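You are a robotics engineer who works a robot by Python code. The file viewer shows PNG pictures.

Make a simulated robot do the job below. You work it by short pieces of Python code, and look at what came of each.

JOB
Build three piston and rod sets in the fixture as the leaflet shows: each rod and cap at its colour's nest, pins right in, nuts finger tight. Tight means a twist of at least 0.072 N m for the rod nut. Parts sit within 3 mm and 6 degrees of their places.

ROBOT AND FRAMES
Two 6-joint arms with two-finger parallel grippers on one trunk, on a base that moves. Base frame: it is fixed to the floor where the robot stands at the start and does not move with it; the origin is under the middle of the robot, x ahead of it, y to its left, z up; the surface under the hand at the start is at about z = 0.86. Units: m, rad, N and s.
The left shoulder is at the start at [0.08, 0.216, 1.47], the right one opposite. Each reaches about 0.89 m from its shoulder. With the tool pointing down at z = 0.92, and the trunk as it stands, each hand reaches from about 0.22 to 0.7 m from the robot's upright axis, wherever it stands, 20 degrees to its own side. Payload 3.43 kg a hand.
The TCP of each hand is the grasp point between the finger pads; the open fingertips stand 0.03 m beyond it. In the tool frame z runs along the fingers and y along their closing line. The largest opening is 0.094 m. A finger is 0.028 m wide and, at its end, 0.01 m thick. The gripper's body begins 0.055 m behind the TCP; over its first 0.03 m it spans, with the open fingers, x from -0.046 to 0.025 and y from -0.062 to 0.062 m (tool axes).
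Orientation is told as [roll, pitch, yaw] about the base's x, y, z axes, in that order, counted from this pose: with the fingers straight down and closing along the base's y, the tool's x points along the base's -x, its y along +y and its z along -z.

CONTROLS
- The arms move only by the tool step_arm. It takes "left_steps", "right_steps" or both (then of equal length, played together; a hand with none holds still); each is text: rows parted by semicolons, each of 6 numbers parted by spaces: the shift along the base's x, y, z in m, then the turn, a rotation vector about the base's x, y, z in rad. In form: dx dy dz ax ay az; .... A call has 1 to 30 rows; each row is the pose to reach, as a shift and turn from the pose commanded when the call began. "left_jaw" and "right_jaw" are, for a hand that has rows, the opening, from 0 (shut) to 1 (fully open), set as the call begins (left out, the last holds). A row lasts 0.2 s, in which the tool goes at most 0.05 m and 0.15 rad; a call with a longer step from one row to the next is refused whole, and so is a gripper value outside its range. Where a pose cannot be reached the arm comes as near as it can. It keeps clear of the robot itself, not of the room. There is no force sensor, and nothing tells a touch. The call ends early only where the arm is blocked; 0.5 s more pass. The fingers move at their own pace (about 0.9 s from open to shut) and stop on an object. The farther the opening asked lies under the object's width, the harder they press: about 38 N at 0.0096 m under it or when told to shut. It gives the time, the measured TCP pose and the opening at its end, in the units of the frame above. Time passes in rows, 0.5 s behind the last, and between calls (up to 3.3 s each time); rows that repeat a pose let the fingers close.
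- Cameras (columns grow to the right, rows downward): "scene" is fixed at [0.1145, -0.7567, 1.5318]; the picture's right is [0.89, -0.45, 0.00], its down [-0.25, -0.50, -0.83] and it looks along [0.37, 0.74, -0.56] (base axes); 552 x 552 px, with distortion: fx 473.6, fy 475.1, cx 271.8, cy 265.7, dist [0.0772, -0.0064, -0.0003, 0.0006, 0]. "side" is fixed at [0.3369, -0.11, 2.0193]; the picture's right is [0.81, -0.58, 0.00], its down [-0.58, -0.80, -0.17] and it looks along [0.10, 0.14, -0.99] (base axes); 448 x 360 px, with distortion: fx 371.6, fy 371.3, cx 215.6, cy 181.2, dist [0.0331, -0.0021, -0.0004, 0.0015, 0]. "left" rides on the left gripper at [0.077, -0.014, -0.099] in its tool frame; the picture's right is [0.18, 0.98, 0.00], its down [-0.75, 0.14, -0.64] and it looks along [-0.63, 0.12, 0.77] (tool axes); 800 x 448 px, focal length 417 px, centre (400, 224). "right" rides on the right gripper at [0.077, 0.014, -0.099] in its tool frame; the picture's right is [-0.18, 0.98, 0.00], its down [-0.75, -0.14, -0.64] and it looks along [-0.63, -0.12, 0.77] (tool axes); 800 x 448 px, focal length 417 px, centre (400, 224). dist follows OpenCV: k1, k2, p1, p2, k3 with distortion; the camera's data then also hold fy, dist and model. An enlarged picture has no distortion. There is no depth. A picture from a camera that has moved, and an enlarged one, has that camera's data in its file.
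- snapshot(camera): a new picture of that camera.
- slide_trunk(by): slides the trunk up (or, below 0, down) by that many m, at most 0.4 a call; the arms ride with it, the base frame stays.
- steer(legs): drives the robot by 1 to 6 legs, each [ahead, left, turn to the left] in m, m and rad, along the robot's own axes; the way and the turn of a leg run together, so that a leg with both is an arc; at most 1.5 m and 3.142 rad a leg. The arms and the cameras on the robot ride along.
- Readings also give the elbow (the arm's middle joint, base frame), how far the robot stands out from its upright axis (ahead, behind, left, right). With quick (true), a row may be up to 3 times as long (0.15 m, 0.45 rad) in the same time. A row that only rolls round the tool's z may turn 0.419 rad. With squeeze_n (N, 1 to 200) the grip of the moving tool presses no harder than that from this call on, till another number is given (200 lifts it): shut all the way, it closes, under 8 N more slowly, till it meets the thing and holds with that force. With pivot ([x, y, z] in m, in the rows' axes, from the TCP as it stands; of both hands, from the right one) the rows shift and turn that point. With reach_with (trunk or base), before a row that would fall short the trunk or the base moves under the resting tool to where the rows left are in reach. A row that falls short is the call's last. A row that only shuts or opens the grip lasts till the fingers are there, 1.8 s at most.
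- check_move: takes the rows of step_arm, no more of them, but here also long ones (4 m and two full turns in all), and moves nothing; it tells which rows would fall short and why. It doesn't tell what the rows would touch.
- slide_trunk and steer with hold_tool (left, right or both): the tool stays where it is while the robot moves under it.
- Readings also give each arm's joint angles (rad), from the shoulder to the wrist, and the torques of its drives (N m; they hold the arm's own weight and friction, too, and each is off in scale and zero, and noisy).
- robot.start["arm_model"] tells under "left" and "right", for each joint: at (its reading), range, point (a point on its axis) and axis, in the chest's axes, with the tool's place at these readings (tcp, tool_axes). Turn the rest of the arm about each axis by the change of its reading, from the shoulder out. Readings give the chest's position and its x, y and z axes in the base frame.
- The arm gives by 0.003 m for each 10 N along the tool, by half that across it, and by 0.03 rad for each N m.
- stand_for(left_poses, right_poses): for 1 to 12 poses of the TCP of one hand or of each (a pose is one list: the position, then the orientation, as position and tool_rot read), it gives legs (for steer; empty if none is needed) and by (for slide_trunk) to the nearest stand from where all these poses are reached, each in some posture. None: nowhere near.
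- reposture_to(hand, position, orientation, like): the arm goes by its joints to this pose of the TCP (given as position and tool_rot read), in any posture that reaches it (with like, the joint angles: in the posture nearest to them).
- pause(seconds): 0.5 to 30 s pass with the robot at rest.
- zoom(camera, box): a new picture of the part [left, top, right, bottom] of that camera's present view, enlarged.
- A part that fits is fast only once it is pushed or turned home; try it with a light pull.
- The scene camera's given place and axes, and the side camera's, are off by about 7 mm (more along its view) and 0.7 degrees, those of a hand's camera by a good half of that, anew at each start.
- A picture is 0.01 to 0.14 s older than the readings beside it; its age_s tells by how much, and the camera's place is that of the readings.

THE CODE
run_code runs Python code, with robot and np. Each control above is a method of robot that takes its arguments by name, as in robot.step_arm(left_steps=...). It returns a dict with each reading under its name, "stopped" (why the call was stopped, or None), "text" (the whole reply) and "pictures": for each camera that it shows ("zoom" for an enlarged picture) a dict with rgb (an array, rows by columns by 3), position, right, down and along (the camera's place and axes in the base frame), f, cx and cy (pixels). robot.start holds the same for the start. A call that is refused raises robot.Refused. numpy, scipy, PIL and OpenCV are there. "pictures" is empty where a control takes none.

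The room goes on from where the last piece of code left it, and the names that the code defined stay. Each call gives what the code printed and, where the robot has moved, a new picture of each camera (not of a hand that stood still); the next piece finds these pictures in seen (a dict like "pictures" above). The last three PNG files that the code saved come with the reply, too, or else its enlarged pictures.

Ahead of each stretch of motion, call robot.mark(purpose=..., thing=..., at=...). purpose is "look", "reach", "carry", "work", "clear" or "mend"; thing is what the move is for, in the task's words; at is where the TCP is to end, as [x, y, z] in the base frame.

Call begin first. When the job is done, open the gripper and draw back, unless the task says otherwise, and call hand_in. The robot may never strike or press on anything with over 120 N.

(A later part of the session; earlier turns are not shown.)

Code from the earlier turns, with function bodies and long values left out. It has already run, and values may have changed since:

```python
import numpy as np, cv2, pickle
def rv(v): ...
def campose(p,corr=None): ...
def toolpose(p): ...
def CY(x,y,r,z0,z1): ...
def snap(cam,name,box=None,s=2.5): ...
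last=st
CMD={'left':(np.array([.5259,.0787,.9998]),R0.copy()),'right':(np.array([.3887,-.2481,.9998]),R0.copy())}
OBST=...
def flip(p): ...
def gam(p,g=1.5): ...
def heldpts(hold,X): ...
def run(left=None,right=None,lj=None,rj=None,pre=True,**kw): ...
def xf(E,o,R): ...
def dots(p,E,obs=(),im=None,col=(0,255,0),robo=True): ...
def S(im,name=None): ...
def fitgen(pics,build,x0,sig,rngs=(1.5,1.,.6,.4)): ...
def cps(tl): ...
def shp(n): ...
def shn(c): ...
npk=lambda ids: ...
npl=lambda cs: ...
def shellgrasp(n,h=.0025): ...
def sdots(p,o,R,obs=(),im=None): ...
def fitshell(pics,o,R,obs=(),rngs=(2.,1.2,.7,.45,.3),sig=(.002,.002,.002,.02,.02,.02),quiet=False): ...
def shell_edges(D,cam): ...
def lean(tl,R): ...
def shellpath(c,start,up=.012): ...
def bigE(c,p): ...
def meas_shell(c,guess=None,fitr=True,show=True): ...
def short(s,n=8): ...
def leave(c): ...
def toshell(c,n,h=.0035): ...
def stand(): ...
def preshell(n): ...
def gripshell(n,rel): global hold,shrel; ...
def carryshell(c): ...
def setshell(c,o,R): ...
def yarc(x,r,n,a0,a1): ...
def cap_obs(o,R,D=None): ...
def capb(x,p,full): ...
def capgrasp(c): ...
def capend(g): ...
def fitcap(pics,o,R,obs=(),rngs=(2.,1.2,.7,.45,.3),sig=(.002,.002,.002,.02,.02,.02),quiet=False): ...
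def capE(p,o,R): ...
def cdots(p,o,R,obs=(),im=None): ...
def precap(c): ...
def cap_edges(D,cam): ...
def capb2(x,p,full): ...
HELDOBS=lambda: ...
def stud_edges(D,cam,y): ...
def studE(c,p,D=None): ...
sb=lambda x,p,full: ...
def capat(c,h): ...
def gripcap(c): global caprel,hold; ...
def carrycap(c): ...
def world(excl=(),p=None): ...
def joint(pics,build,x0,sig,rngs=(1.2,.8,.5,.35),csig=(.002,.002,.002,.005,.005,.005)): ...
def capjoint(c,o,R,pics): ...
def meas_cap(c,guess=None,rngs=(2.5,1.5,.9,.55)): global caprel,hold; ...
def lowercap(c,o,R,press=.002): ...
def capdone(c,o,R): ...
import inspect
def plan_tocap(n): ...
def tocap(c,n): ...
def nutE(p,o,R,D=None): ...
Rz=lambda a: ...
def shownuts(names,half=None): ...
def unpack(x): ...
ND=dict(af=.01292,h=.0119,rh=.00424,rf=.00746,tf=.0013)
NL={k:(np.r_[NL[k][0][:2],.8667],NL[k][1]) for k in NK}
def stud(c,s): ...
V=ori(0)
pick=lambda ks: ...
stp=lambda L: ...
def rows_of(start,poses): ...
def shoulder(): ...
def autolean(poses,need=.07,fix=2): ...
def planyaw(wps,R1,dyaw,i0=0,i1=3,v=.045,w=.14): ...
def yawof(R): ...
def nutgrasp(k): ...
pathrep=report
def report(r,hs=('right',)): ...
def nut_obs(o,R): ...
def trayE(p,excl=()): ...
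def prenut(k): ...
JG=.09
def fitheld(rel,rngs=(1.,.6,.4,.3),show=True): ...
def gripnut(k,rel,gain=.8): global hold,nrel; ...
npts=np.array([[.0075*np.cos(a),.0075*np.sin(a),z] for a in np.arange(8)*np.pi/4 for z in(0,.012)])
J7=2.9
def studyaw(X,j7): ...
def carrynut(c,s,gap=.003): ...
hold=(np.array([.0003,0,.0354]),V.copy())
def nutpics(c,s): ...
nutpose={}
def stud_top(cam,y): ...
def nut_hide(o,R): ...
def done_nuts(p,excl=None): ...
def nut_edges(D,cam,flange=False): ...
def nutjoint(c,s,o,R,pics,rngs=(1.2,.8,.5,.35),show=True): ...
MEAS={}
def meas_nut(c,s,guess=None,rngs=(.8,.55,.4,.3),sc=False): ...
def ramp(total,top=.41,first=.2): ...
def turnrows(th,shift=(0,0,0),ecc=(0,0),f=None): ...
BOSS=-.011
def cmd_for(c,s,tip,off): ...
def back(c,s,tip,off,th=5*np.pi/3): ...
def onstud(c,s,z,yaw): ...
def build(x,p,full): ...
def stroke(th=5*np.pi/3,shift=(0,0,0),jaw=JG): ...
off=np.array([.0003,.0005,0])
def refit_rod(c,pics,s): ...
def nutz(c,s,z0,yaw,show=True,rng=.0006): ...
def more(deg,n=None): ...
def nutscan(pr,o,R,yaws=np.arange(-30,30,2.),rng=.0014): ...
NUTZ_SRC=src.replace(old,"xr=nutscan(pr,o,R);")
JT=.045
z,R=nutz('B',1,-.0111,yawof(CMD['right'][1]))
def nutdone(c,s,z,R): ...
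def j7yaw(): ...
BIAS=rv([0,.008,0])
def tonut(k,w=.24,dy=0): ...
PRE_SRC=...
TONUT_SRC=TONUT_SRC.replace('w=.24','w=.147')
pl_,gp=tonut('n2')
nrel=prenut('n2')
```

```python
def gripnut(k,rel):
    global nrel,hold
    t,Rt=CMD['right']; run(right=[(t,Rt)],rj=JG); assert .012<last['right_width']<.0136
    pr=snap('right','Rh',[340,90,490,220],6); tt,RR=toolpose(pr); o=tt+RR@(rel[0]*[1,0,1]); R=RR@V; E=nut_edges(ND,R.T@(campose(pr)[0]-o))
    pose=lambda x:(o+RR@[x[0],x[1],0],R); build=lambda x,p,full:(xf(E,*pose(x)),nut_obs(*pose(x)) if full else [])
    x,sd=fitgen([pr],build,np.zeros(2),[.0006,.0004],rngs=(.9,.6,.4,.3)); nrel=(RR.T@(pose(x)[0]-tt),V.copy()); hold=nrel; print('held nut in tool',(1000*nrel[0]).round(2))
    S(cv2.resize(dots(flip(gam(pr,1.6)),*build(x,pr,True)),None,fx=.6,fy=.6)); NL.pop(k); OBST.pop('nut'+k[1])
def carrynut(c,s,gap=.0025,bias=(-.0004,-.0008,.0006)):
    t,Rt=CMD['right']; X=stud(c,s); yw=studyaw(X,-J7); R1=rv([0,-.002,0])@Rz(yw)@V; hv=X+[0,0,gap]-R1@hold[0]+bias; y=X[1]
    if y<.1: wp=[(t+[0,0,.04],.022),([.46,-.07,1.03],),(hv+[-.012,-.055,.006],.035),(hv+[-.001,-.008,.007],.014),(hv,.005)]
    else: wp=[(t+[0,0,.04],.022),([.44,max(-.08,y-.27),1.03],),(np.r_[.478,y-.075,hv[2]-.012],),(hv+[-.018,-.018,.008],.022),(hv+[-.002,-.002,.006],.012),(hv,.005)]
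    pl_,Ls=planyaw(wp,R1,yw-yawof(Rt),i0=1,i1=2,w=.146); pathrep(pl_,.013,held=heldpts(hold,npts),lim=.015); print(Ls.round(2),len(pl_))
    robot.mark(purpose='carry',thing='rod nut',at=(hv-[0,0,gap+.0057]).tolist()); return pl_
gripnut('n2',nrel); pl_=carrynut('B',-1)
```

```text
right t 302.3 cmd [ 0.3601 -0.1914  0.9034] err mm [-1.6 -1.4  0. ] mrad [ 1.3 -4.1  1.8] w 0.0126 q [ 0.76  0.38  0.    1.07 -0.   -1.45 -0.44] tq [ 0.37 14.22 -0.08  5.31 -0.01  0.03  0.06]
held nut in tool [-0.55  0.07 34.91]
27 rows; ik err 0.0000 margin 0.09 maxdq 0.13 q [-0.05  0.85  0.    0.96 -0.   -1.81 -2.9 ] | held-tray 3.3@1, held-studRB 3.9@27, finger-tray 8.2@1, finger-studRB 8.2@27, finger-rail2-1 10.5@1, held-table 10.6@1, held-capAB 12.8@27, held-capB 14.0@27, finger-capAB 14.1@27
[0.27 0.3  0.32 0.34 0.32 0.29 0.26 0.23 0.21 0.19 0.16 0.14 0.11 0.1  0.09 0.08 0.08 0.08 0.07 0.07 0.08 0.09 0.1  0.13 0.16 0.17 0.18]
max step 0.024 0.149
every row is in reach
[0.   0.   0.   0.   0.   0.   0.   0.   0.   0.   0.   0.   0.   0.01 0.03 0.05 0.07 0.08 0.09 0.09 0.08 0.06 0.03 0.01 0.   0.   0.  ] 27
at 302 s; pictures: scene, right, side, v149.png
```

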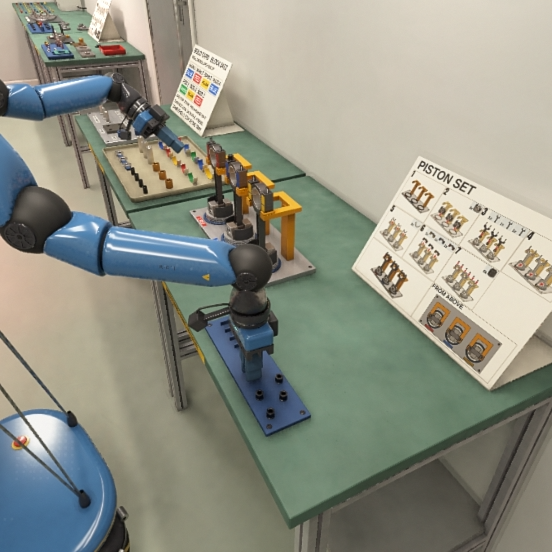

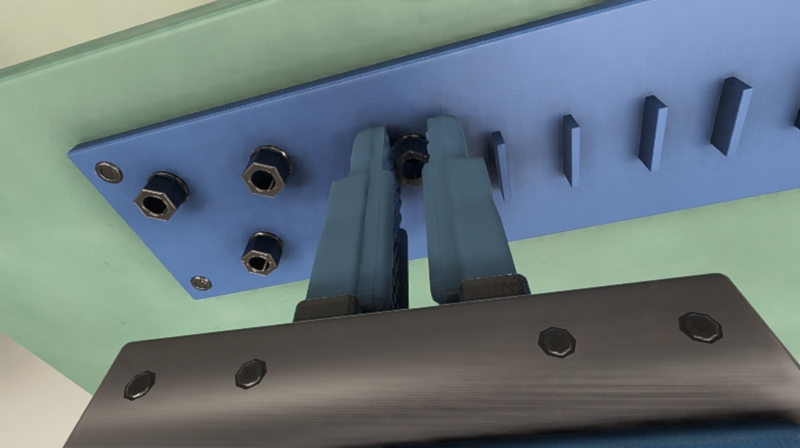

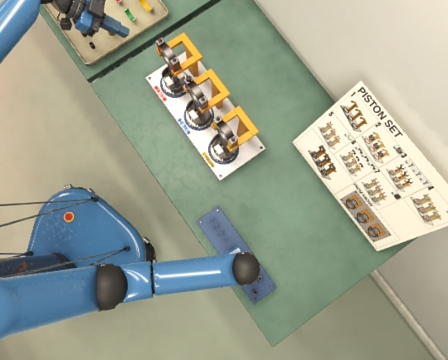

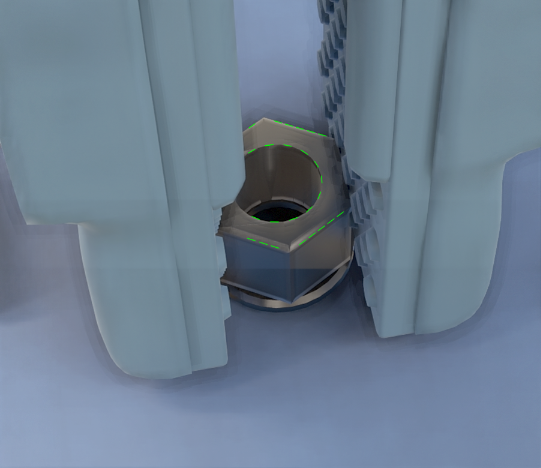

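```python
run(right=pl_)
o,R=meas_nut('B',-1)
```

```text
right t 308.1 cmd [0.5294 0.2201 1.1295] err mm [ 1.2 -0.8 -1.6] mrad [ 1.7  8.1 -1.2] w 0.0126 q [-0.04  0.86  0.    0.94  0.   -1.81 -2.9 ] tq [ 0.37 20.94  0.01  5.73 -0.01  0.09  0.1 ]
NUT foot-tip [ 1.22 -0.52  2.97] | AXIS-tip [ 1.72 -0.33  2.4 ] tilt [ 0.09 -0.09] | in tool [-0.51  0.15 34.93] turn 0.4
   rod [-0.  -0.  -0.1] [ 0.02 -0.12 -0.72] true-cmd [ 1.59  0.25 -0.18] [ 2.1  1.4 -2. ]
at 308 s; pictures: scene, right, side, v150.png
```

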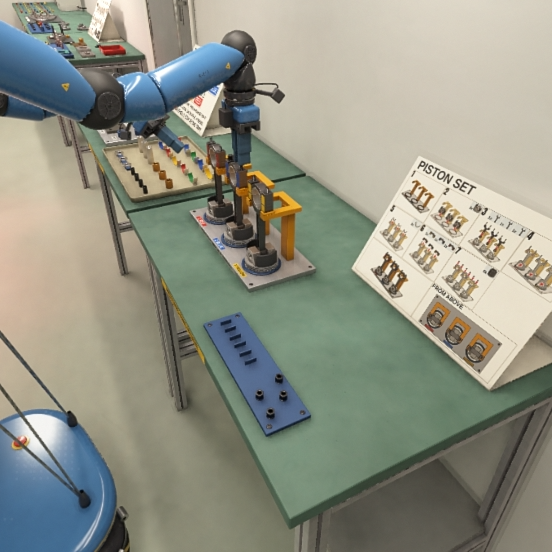

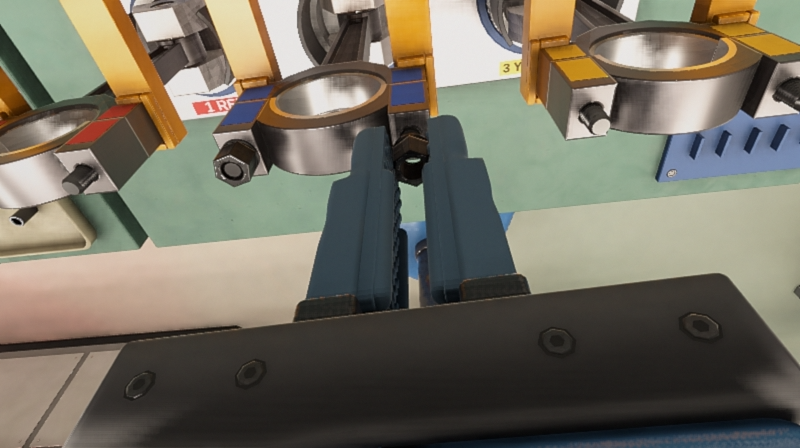

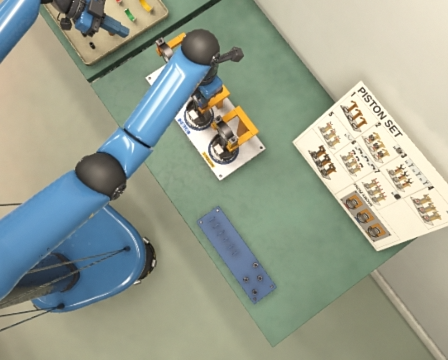

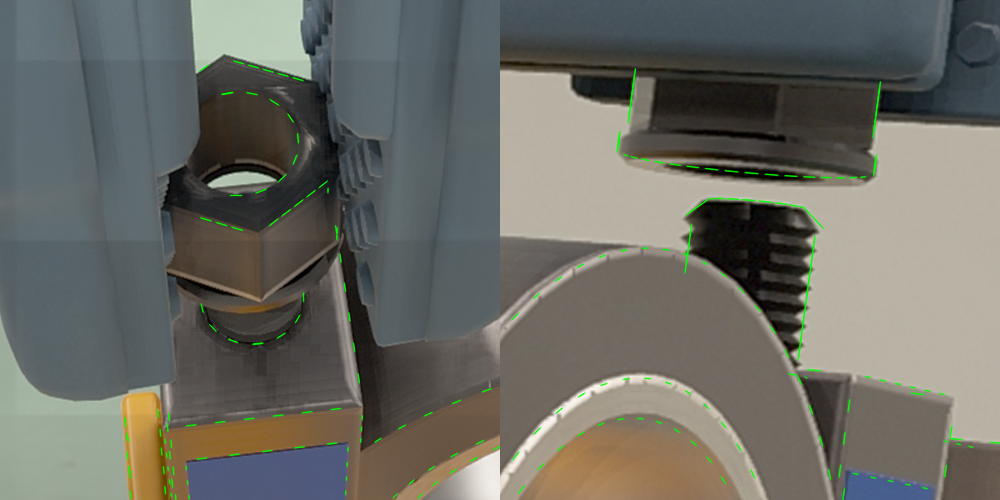

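```python
def enter(gain=.7,to=-.002):
    t,Rt=CMD['right']; f=MEAS['foot']; d=np.r_[-gain*f[:2],0]; dz=to-f[2]
    run(right=[(t+d+[0,0,.15*dz],Rt),(t+d+[0,0,.5*dz],Rt),(t+d+[0,0,dz],Rt)])
enter(); o,R=meas_nut('B',-1)
```

```text
right t 309.1 cmd [0.5285 0.2205 1.1245] err mm [ 0.8  0.6 -0.5] mrad [ 1.7  8.1 -3.2] w 0.0126 q [-0.04  0.85  0.    0.94  0.   -1.8  -2.9 ] tq [ 0.02 20.81 -0.02  5.75 -0.04  0.1   0.08]
NUT foot-tip [-0.01 -0.29 -2.44] | AXIS-tip [ 0.59 -0.16 -2.86] tilt [ 0.14 -0.1 ] | in tool [-0.61  0.09 35.08] turn 0.2
   rod [-0.  -0.  -0.1] [ 0.01 -0.14 -0.74] true-cmd [ 1.34  0.09 -0.45] [ 2.  2. -3.]
at 309 s; pictures: scene, right, side, v151.png
```

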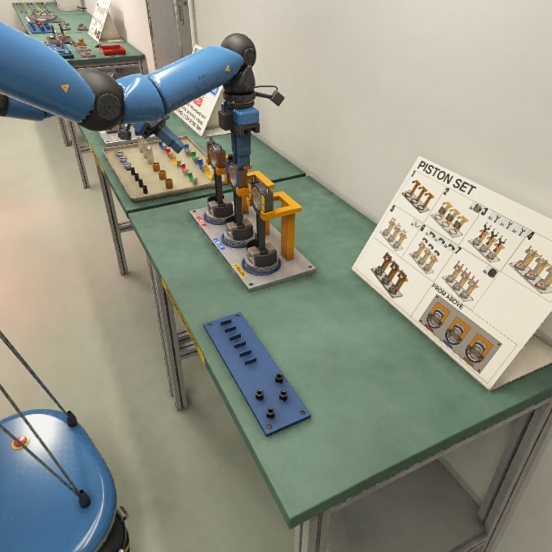

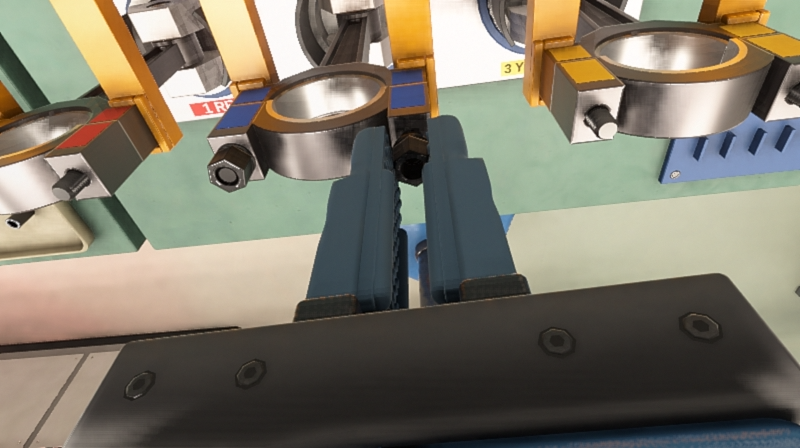

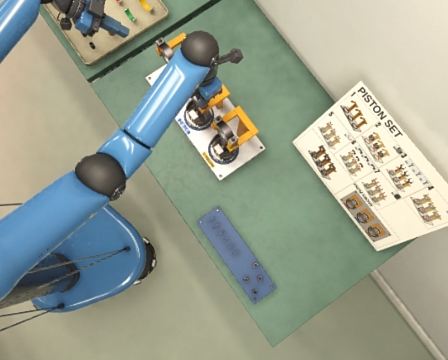

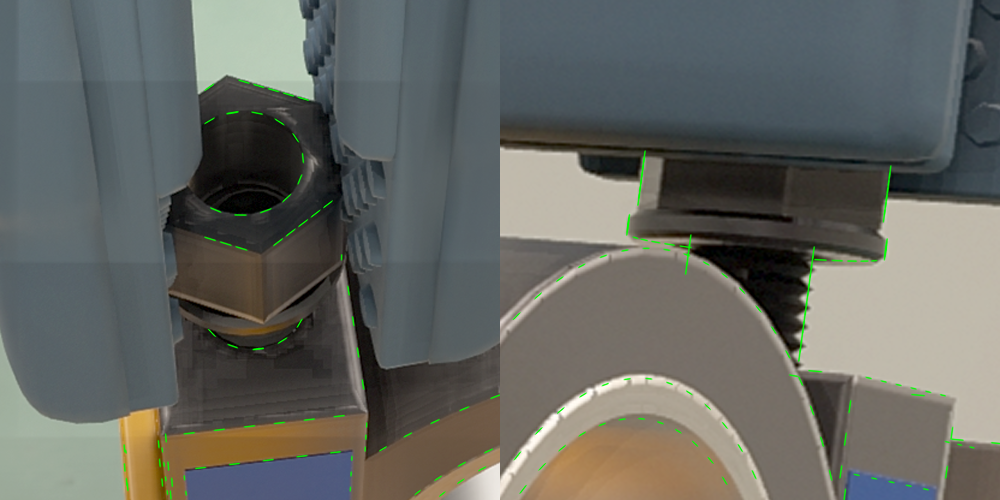

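```python
def first(c,s):
    robot.mark(purpose='work',thing='rod nut',at=(stud(c,s)+[0,0,BOSS+.036]).tolist())
    t,Rt=CMD['right']; f=MEAS['foot']; d=np.r_[-.5*f[:2],-.0057-.0018-f[2]]; th=J7-last['right_joint angles'][6]
    rows=[(t+d*u,Rt) for u in(.45,.85,1.)]+[(p_+d,R_) for p_,R_ in turnrows(th,(0,0,-.0003),(.9*MEAS['rel'][0],0))]
    run(right=rows); return np.degrees(th)
TURNED=first('B',-1); z,R=nutz('B',-1,-.0067,yawof(CMD['right'][1]),rng=.0012)
```

```text
right t 313.3 cmd [0.5284 0.2209 1.1192] err mm [-0.5  0.   0.7] mrad [-2.7  2.7 -1.4] w 0.0126 q [-0.05  0.85  0.    0.94 -0.   -1.79  2.9 ] tq [-0.37 17.75 -0.05  4.6   0.2  -0.38  0.09]
foot far -6.52 (42) near -5.92 (5) | AXIS [0.4  0.64] tips over cap 10.0 | in tool [-0.97  0.03 35.57] turn 2.1 nut yaw 34.4 true-cmd [0.77 0.94 1.43] [-1. -3. 17.] rod [-0.3  0.4  0. ] [ 0.02 -0.2  -0.66]
at 313 s; pictures: scene, right, side, v152.png
```

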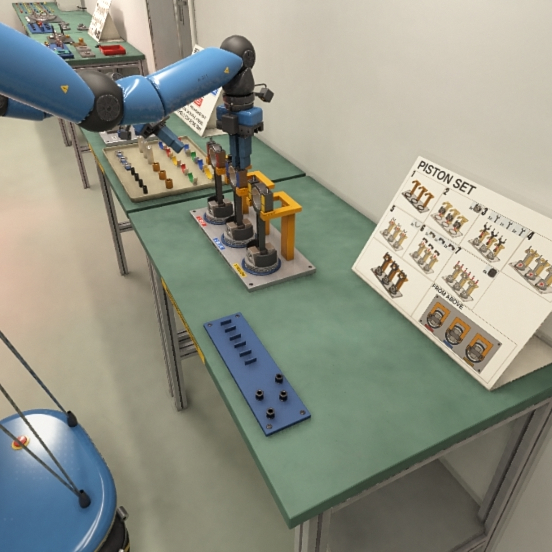

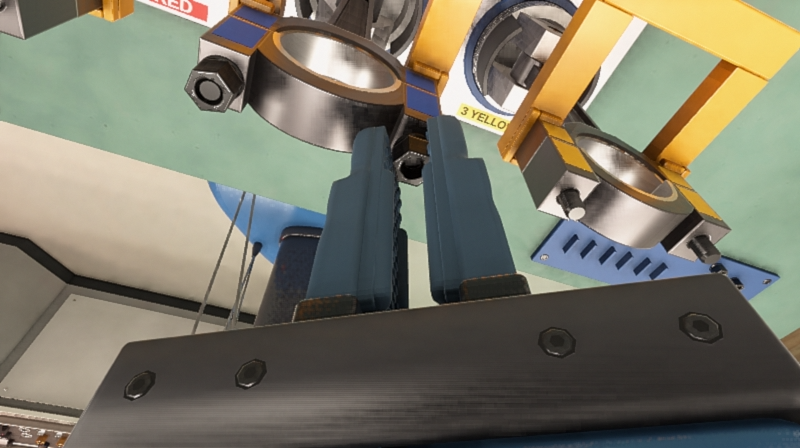

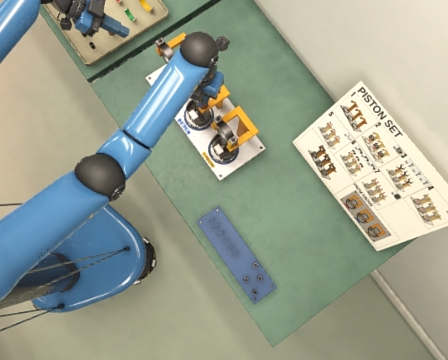

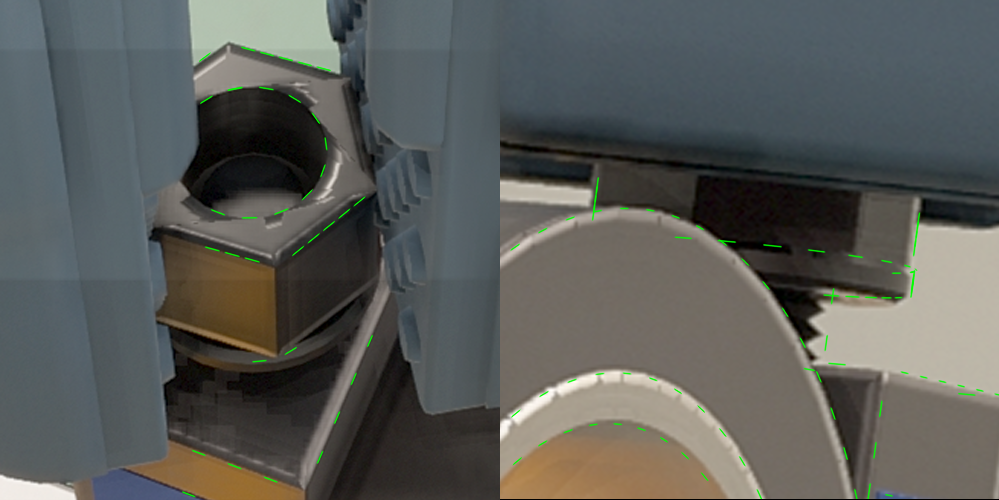

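```python
old="for z in zs]; return zs[np.argmax(sc)],max(sc)"; assert old in NUTZ_SRC
NUTZ_SRC=NUTZ_SRC.replace(old,"for z in zs]; sc=np.array(sc); pk=[i for i in range(1,len(sc)-1) if sc[i]>=sc[i-1] and sc[i]>sc[i+1] and sc[i]>.6*sc.max()]; i=pk[0] if pk and rim is far else sc.argmax(); return zs[i],sc[i]"); exec(NUTZ_SRC)
def free(): return last['right_width']<.01305 and last['right_joint torques'][6]<.16
def cycles(c,s,z,tips,off0):
    global TURNED,off
    off=np.array(off0)
    for i,tip in enumerate(tips):
        back(c,s,tip,off); zz,R=nutz(c,s,z,yawof(CMD['right'][1]),show=(i==len(tips)-1),rng=.0005)
        off=off+.5*(MEAS['off']-off)
        assert np.linalg.norm(MEAS['axis'][:2])<.002 and abs(MEAS['turn'])<.25, 'check the nut'
        stroke(); TURNED+=300; z-=.000833
        if not free(): print('BINDS'); break
    return z
z=cycles('B',-1,-.00685,(.0078,.0072,.0072,.0068),(.0008,.0004,-.0002)); print(TURNED,z)
```

```text
right t 316.9 cmd [0.5281 0.2207 1.1185] err mm [ 0.4 -0.   0.8] mrad [3.9 9.  6.6] w 0.0204 q [-0.04  0.85  0.    0.93  0.   -1.78 -2.34] tq [ 0.46 20.64 -0.08  5.42 -0.04  0.11  0.1 ]
foot far -6.92 (42) near -6.90 (15) | AXIS [-0.88  0.48] tips over cap 7.2 | in tool [ 0.41  0.06 33.13] turn 0.8 nut yaw 31.9 true-cmd [ 0.22  0.32 -0.78] [ 3.  2. -5.] rod [-0.1 -0.1  0. ] [ 0.02 -0.17 -0.65]
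right t 320.8 cmd [0.5281 0.2207 1.1177] err mm [ 0.7 -0.   1.4] mrad [-5.5  9.2  0.6] w 0.0124 q [-0.05  0.85  0.    0.92 -0.   -1.78  2.9 ] tq [ 0.31 20.17 -0.01  5.04  0.19  0.07  0.08]
right t 324.9 cmd [0.5287 0.2203 1.1183] err mm [0.2 0.5 0.5] mrad [7.9 7.9 1.6] w 0.0205 q [-0.04  0.85  0.    0.93  0.01 -1.78 -2.34] tq [ 0.77 20.9  -0.09  5.43 -0.03  0.14  0.06]
foot far -7.81 (47) near -7.76 (12) | AXIS [-0.29  0.99] tips over cap 6.9 | in tool [ 0.15  0.76 33.72] turn 0.6 nut yaw 31.9 true-cmd [ 0.21  1.2  -0.75] [ 6.  1. -2.] rod [-0.1 -0.1  0. ] [-0.02 -0.19 -0.65]
right t 329.3 cmd [0.5287 0.2203 1.1174] err mm [ 0.7  0.5 -1.8] mrad [-1.7  6.8 -3.4] w 0.0126 q [-0.05  0.85  0.    0.93 -0.   -1.78  2.9 ] tq [-0.78 22.07 -0.07  6.71  0.15 -0.09  0.04]
right t 333.5 cmd [0.5288 0.2199 1.1184] err mm [-0.   1.1 -0.9] mrad [ 3.4  8.1 -3.4] w 0.0205 q [-0.04  0.85  0.    0.93  0.   -1.78 -2.33] tq [ 0.46 20.77 -0.06  5.57 -0.02  0.07  0.09]
foot far -8.64 (45) near -8.64 (15) | AXIS [-1.07 -0.65] tips over cap 7.7 | in tool [-0.06 -1.05 35.35] turn 0.3 nut yaw 31.1 true-cmd [-0.41  0.31 -0.05] [ 2. -0. -5.] rod [0.1 0.1 0.1] [-0.08 -0.21 -0.36]
right t 337.7 cmd [0.5288 0.2199 1.1176] err mm [ 0.4  1.6 -0.2] mrad [ 0.4  9.2 -5.4] w 0.0126 q [-0.04  0.85  0.    0.93  0.   -1.78  2.9 ] tq [ 1.21 19.85 -0.07  4.88 -0.23 -0.17 -0.01]
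right t 341.5 cmd [0.5296 0.2204 1.1178] err mm [ 0.7  1.1 -1.4] mrad [7.5 9.3 3.6] w 0.0206 q [-0.04  0.85  0.    0.92  0.01 -1.78 -2.34] tq [ 0.31 20.14 -0.09  5.76 -0.02 -0.03  0.05]
foot far -9.40 (51) near -9.35 (12) | AXIS [0.96 0.84] tips over cap 6.3 | in tool [-0.97  1.21 34.72] turn 2.0 nut yaw 32.5 true-cmd [ 0.62  0.77 -0.96] [  6.   1. -18.] rod [-0.1 -0.2  0. ] [ 0.05 -0.12 -0.7 ]
right t 345.9 cmd [0.5296 0.2204 1.117 ] err mm [-0.3  0.6 -0.1] mrad [-4.6  9.7  1.6] w 0.0126 q [-0.04  0.85  0.    0.92  0.   -1.78  2.9 ] tq [ 0.21 20.28 -0.05  5.45 -0.04  0.24  0.  ]
1532.3728169553906 -0.010182000000000002
at 346 s; pictures: scene, right, side, v153.png
```

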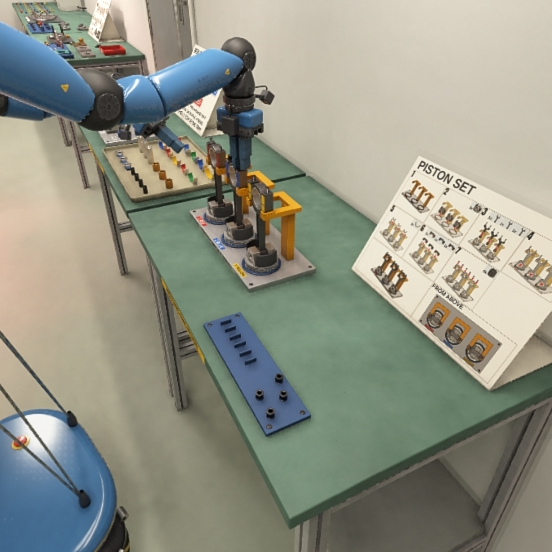

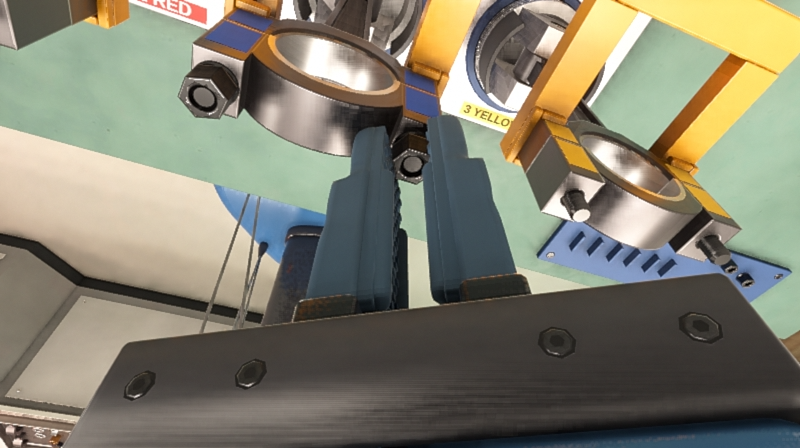

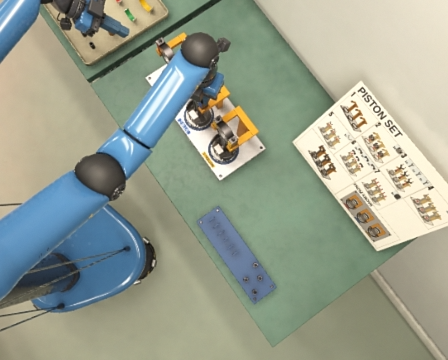

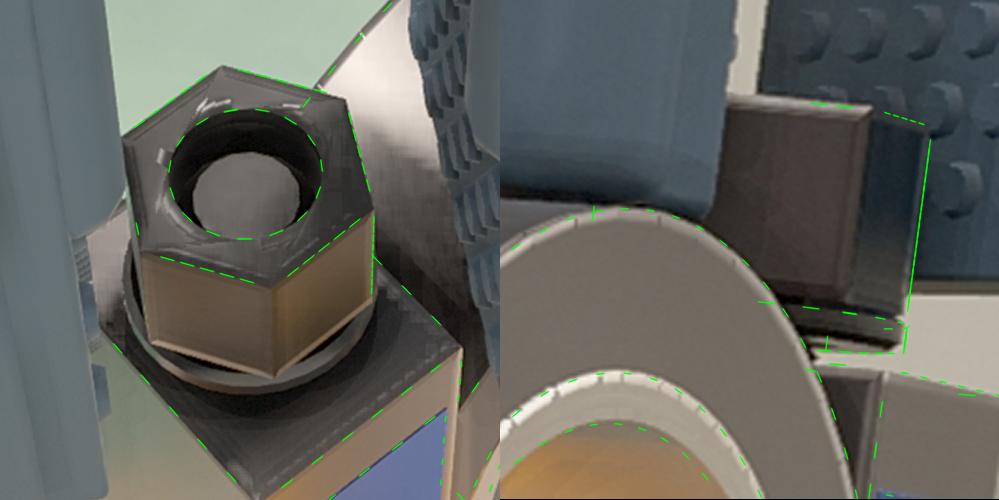

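```python
def laststroke(c,s,z,deg=303):
    global TURNED
    back(c,s,.0069,off); zz,R=nutz(c,s,z,yawof(CMD['right'][1]),show=False,rng=.0005)
    assert np.linalg.norm(MEAS['axis'][:2])<.002 and abs(MEAS['turn'])<.25, 'check the nut'
    th=np.radians(deg); a=ramp(th-.3)*(th-.3); f=np.r_[a,th-.15,th-.05,th]/th; t,Rt=CMD['right']
    run(right=[(t,Rt)]+turnrows(th,(0,0,-.0008),f=f),rj=JT); TURNED+=deg
    print('q7',last['right_joint angles'][6],'tq7',last['right_joint torques'][6],'w',last['right_width'])
    return nutz(c,s,-.01105,yawof(CMD['right'][1]),rng=.0004)
z,R=laststroke('B',-1,z)
```

```text
right t 349.8 cmd [0.5289 0.2199 1.1181] err mm [-0.3  0.5 -1.3] mrad [-0.2  7.8  2.6] w 0.0205 q [-0.04  0.84  0.    0.93  0.   -1.78 -2.34] tq [ 0.14 20.19 -0.07  5.18  0.04  0.14  0.05]
foot far -10.11 (46) near -10.23 (10) | AXIS [-0.96 -0.45] tips over cap 6.8 | in tool [ 0.08 -0.86 35.99] turn 0.6 nut yaw 31.7 true-cmd [-0.42  0.41 -0.75] [ 1.  0. -1.] rod [ 0.1 -0.  -0. ] [-0.07 -0.19 -0.45]
right t 354.7 cmd [0.5289 0.2199 1.1173] err mm [-0.5  0.2 -0.9] mrad [-4.6  6.4  4. ] w 0.0124 q [-0.05  0.85  0.    0.92 -0.   -1.78  2.95] tq [ 1.67 23.83 -0.09  6.92 -0.39  0.68  0.23]
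q7 2.948 tq7 0.23 w 0.0124
foot far -11.05 (0) near -10.65 (5) | AXIS [-0.11  0.27] tips over cap 6.4 | in tool [-0.28 -0.11 36.  ] turn 3.8 nut yaw 32.5 true-cmd [-0.04  1.42 -0.38] [-4. -0.  3.] rod [-0.2  0.2  0. ] [ 0.07 -0.12 -0.71]
at 355 s; pictures: scene, side, v154.png
```

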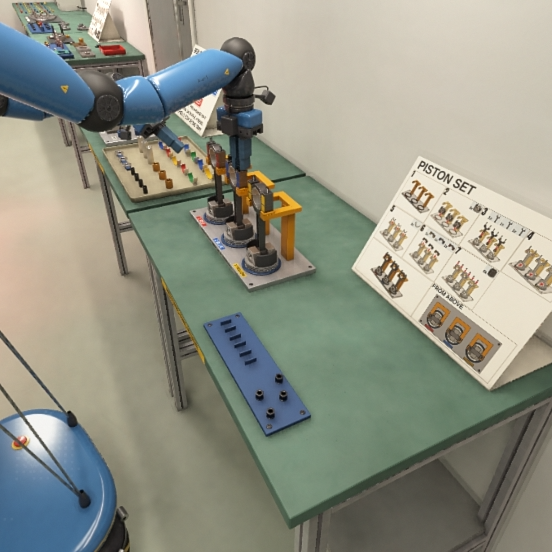

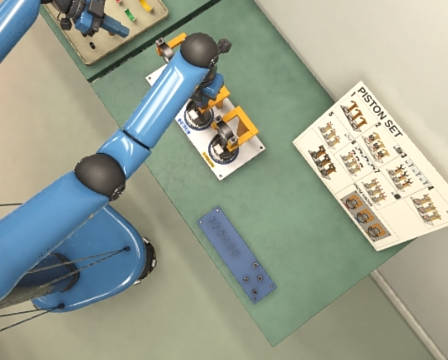

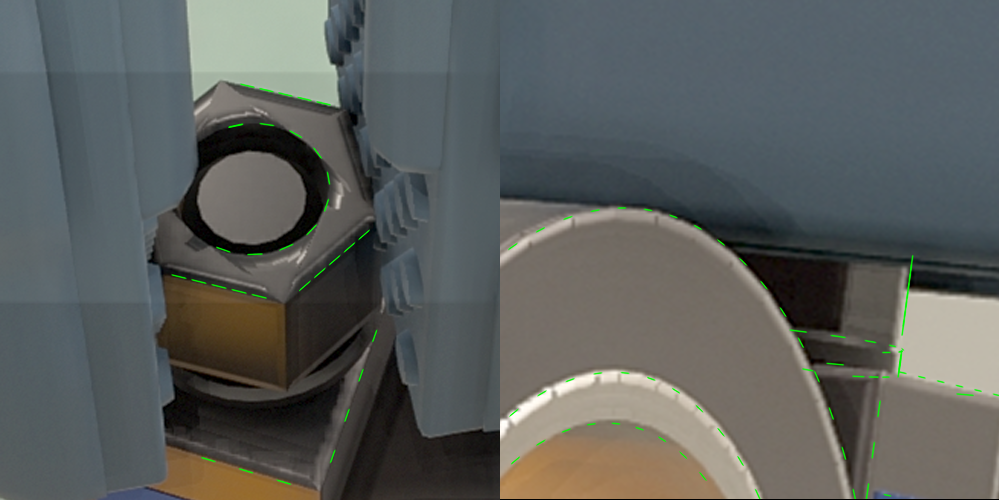

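```python
print(last['time_s'],last['right_joint angles'],last["right joints allow a turn about the tool's z of"],TURNED)
assert abs(last['right_joint angles'][6]-2.948)<.005
run(right=turnrows(.04,f=[1.])); print('q7',last['right_joint angles'][6],'tq7',last['right_joint torques'][6],'w',last['right_width'])
z,R=nutz('B',-1,-.01105,yawof(CMD['right'][1]),rng=.0003)
```

```text
354.7 [-0.047, 0.848, 0.0, 0.923, -0.003, -1.778, 2.948] [0.0, -5.934] 1835.3728169553906
right t 355.2 cmd [0.5289 0.2199 1.1173] err mm [-0.5  0.2 -0.9] mrad [-4.8 11.9 11. ] w 0.0124 q [-0.04  0.85  0.    0.92  0.   -1.78  2.98] tq [ 1.21 23.91 -0.05  6.8  -0.23  0.52  0.34]
q7 2.983 tq7 0.34 w 0.0124
foot far -11.05 (0) near -11.35 (0) | AXIS [-0.15  0.29] tips over cap 6.3 | in tool [-0.65 -0.1  36.68] turn 4.7 nut yaw 32.2 true-cmd [ 0.12  1.43 -0.38] [-3.  5. 22.] rod [-0.2  0.2  0.1] [ 0.07 -0.1  -0.71]
at 355 s; pictures: scene, side, v155.png
```

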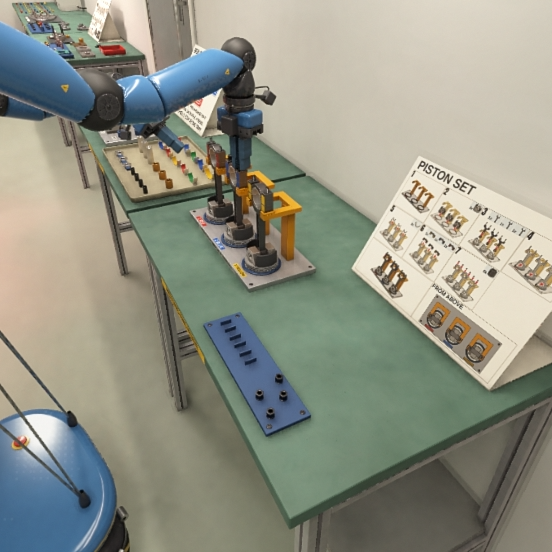

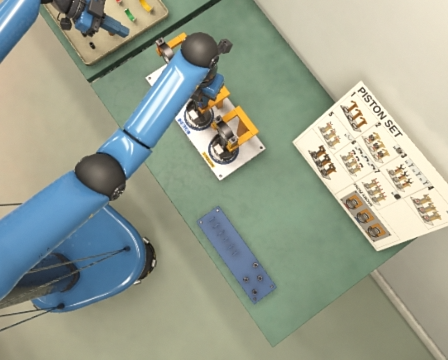

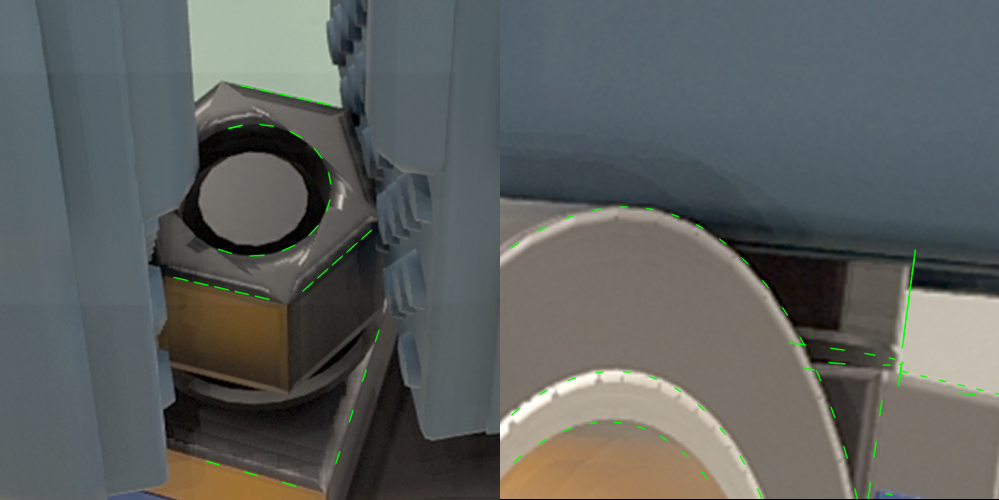

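```python
nutdone('B',-1,-.0111,R)
pl_,gp=tonut('n4')
robot.mark(purpose='reach',thing='rod nut',at=gp.tolist())
run(right=pl_,rj=.255); nrel=prenut('n4')
```

```text
26 rows; ik err 0.0000 margin 0.01 maxdq 0.20 q [ 0.86  0.46  0.    0.94 -0.   -1.41 -0.59] | finger-capAB 1.8@1, finger-setB-1 3.5@2, finger-nut4 4.1@25, finger-tray 6.3@26, finger-capB 6.6@1, finger-studRB 7.9@2
[0.21 0.2  0.17 0.12 0.08 0.07 0.08 0.08 0.08 0.09 0.1  0.12 0.14 0.17 0.19 0.21 0.23 0.26 0.29 0.32 0.32 0.29 0.26 0.23 0.22 0.21]
max step 0.0296 0.147
every row is in reach
[0.   0.02 0.04 0.06 0.07 0.07 0.06 0.04 0.02 0.01 0.   0.   0.   0.   0.   0.   0.   0.   0.   0.   0.   0.   0.   0.   0.  ] 26
right t 361.3 cmd [ 0.3515 -0.2431  0.9034] err mm [ 0.2 -0.7  1.5] mrad [-2.  -5.  -3.7] w 0.0245 q [ 0.86  0.45  0.    0.96 -0.   -1.41 -0.59] tq [ 0.3  15.34 -0.05  4.85 -0.02  0.09  0.07]
nut moved [ 0.02 -0.09] in tool [-0.22  0.15 37.02] turn [ 0.19 -0.12  2.04] true-cmd [-0.13 -0.11  0.32] [-3.4 -5.9 -3.3]
at 361 s; pictures: scene, right, side, v156.png
```

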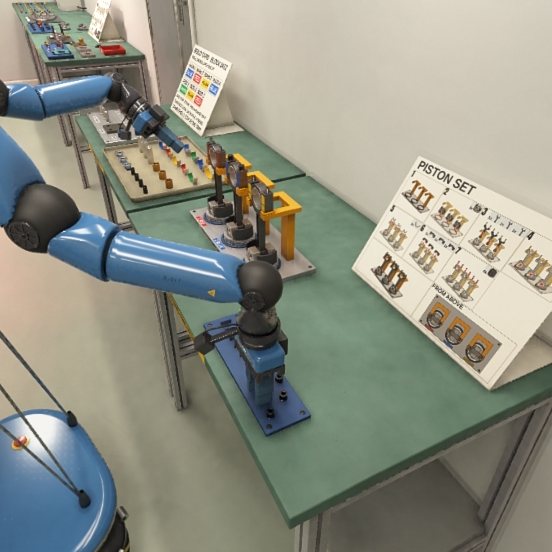

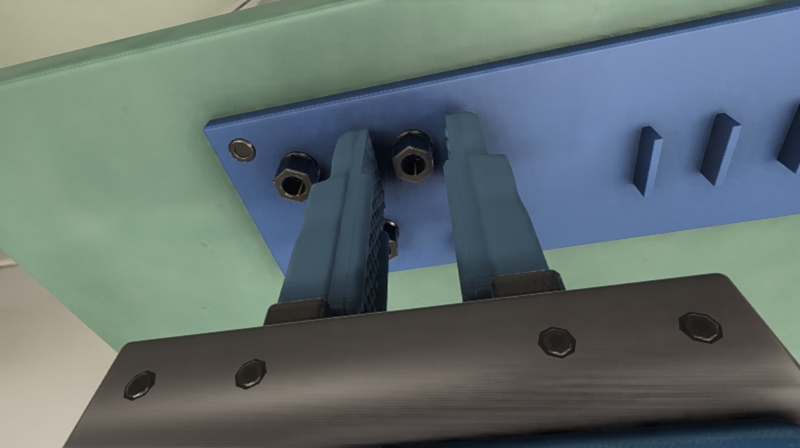

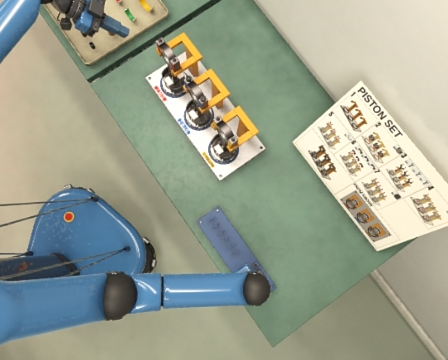

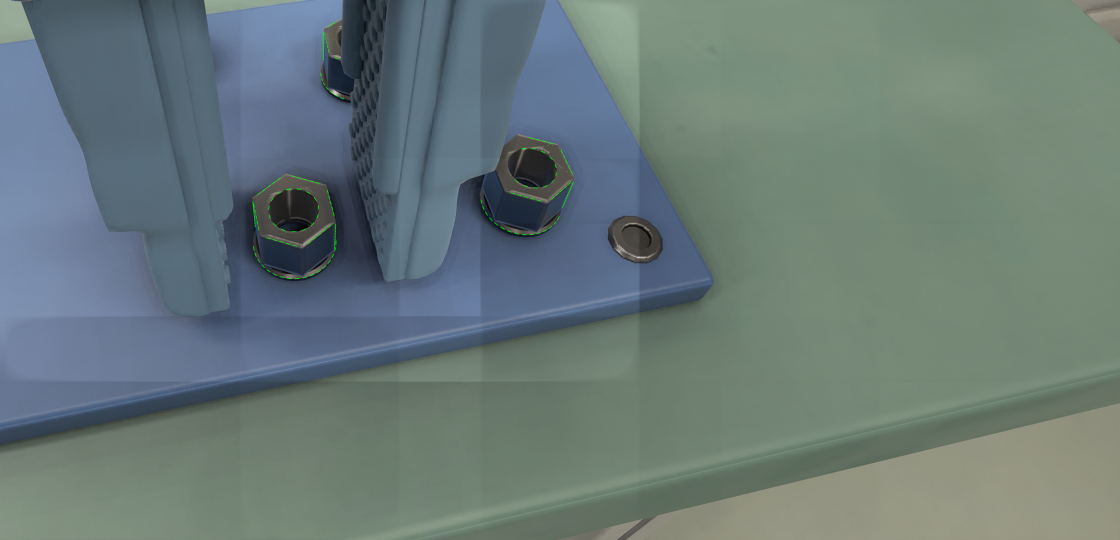

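```python
t,Rt=CMD['right']; run(right=[(t+[0,0,-.0012],Rt)])
nrel=(nrel[0]-[0,0,.0012],nrel[1]); J7=2.93
gripnut('n4',nrel); pl_=carrynut('Y',1,bias=(-.0008,-.0005,.0004))
```

```text
right t 362.0 cmd [ 0.3515 -0.2431  0.9022] err mm [-0.1  0.1  0.1] mrad [-1.9 -3.  -3.7] w 0.0245 q [ 0.86  0.46  0.    0.95 -0.   -1.41 -0.59] tq [ 0.28 15.74 -0.09  5.08 -0.01  0.12  0.07]
right t 362.7 cmd [ 0.3515 -0.2431  0.9022] err mm [ 1.2 -0.4  1.7] mrad [-1.9 -3.  -3.7] w 0.0125 q [ 0.86  0.46  0.    0.95 -0.   -1.41 -0.58] tq [ 0.35 15.4   0.01  5.21 -0.02  0.03  0.05]
held nut in tool [ 0.39  0.01 35.82]
27 rows; ik err 0.0000 margin 0.07 maxdq 0.12 q [ 0.06  0.79  0.    1.08 -0.   -1.87 -2.93] | held-tray 1.3@1, held-studLY 4.1@27, finger-tray 7.0@1, held-table 8.6@1, finger-studLY 9.0@27, held-capAY 12.2@27, finger-capAY 13.6@21, held-capY 13.9@27, finger-table 14.3@1
[0.22 0.25 0.28 0.3  0.32 0.33 0.3  0.27 0.24 0.22 0.2  0.17 0.15 0.12 0.1  0.09 0.09 0.09 0.08 0.07 0.07 0.08 0.09 0.09 0.11 0.11 0.12]
max step 0.0233 0.143
every row is in reach
[0.   0.   0.   0.   0.   0.   0.   0.   0.   0.   0.   0.   0.   0.01 0.02 0.05 0.08 0.1  0.11 0.12 0.12 0.1  0.08 0.05 0.02 0.   0.  ] 27
at 363 s; pictures: scene, right, side, v157.png
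```

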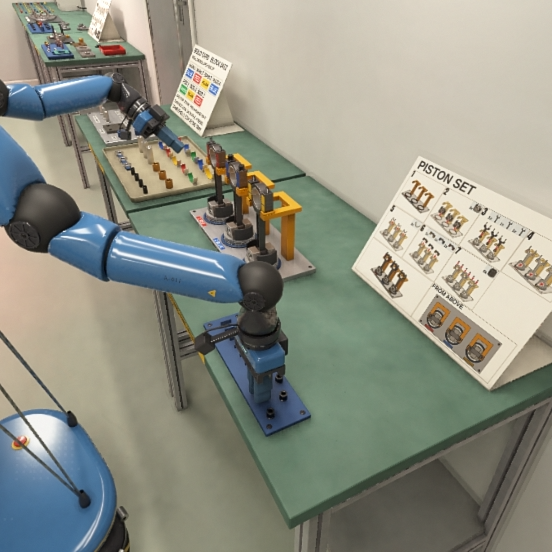

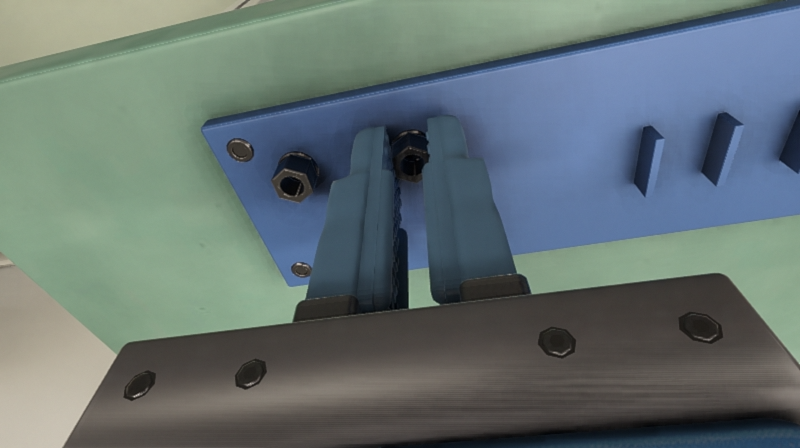

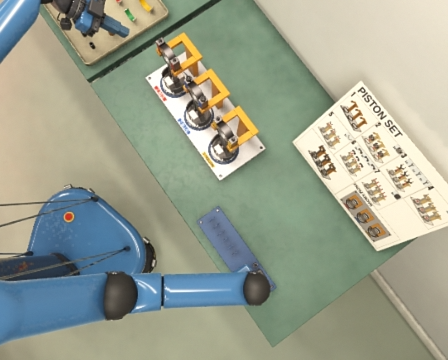

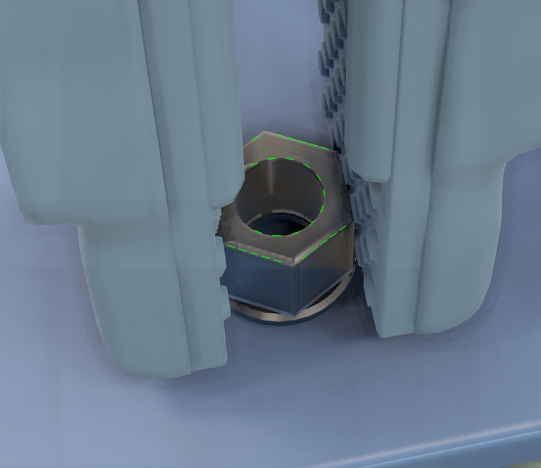

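```python
run(right=pl_)
o,R=meas_nut('Y',1,rngs=(1.2,.8,.55,.4,.3))
```

```text
right t 368.3 cmd [0.5287 0.1535 1.1302] err mm [0.2 0.3 2.2] mrad [0.1 7.  1.5] w 0.0125 q [ 0.06  0.79  0.    1.08  0.   -1.87 -2.93] tq [ 0.27 19.49 -0.07  5.69  0.01  0.09  0.09]
NUT foot-tip [-0.06  0.52  4.83] | AXIS-tip [-0.65  0.62  4.95] tilt [0.01 0.05] | in tool [ 0.6   0.09 35.61] turn 0.7
   rod [ 0.4  0.  -0.1] [0.02 0.03 0.03] true-cmd [0.79 1.08 1.69] [-0.6  2.7  1.1]
at 368 s; pictures: scene, right, side, v158.png
```

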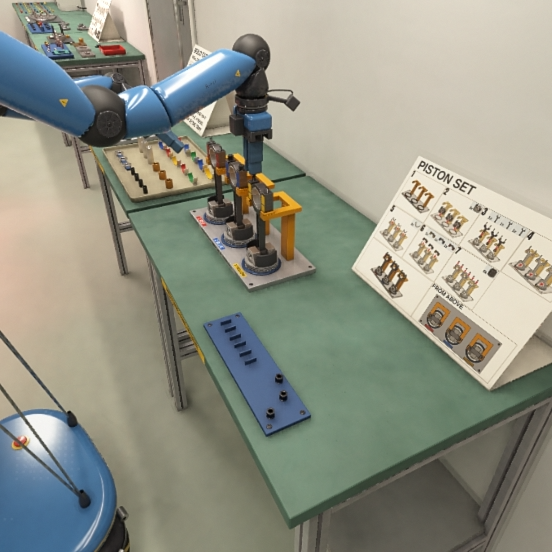

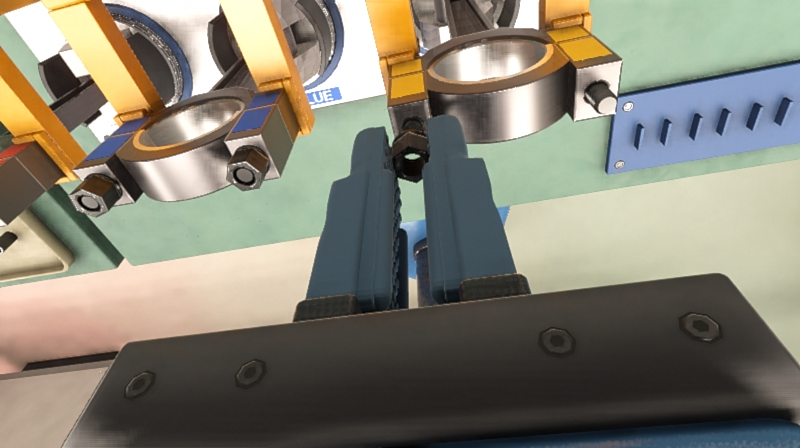

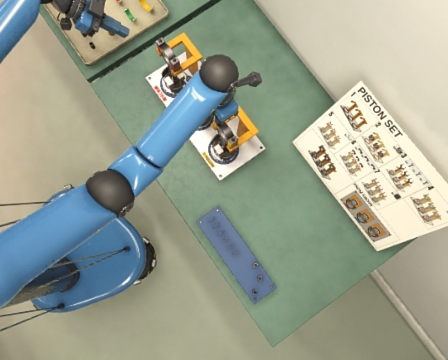

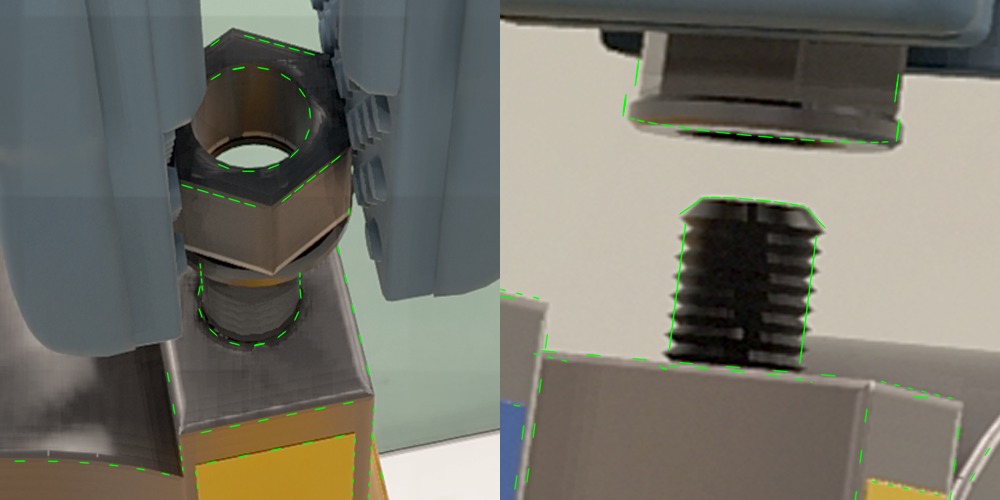

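```python
MEAS['foot']=np.array([-.00022,.0005,.0044]); nrel=(np.array([.00045,.0001,.036]),V.copy())
enter(gain=.6); o,R=meas_nut('Y',1)
```

```text
right t 369.4 cmd [0.5289 0.1532 1.1238] err mm [-0.2  0.4  0.6] mrad [0.1 5.  1.5] w 0.0125 q [ 0.06  0.78  0.    1.07  0.   -1.86 -2.93] tq [ 0.58 19.33 -0.08  5.32 -0.07 -0.09  0.05]
NUT foot-tip [-0.48 -0.26 -2.8 ] | AXIS-tip [-0.97 -0.22 -2.53] tilt [-0.07 -0.  ] | in tool [ 0.49  0.03 35.77] turn 0.7
   rod [ 0.4 -0.  -0.1] [0.05 0.03 0.01] true-cmd [0.29 0.45 0.62] [ 0.9  1.3 -1. ]
at 369 s; pictures: scene, right, side, v159.png
```

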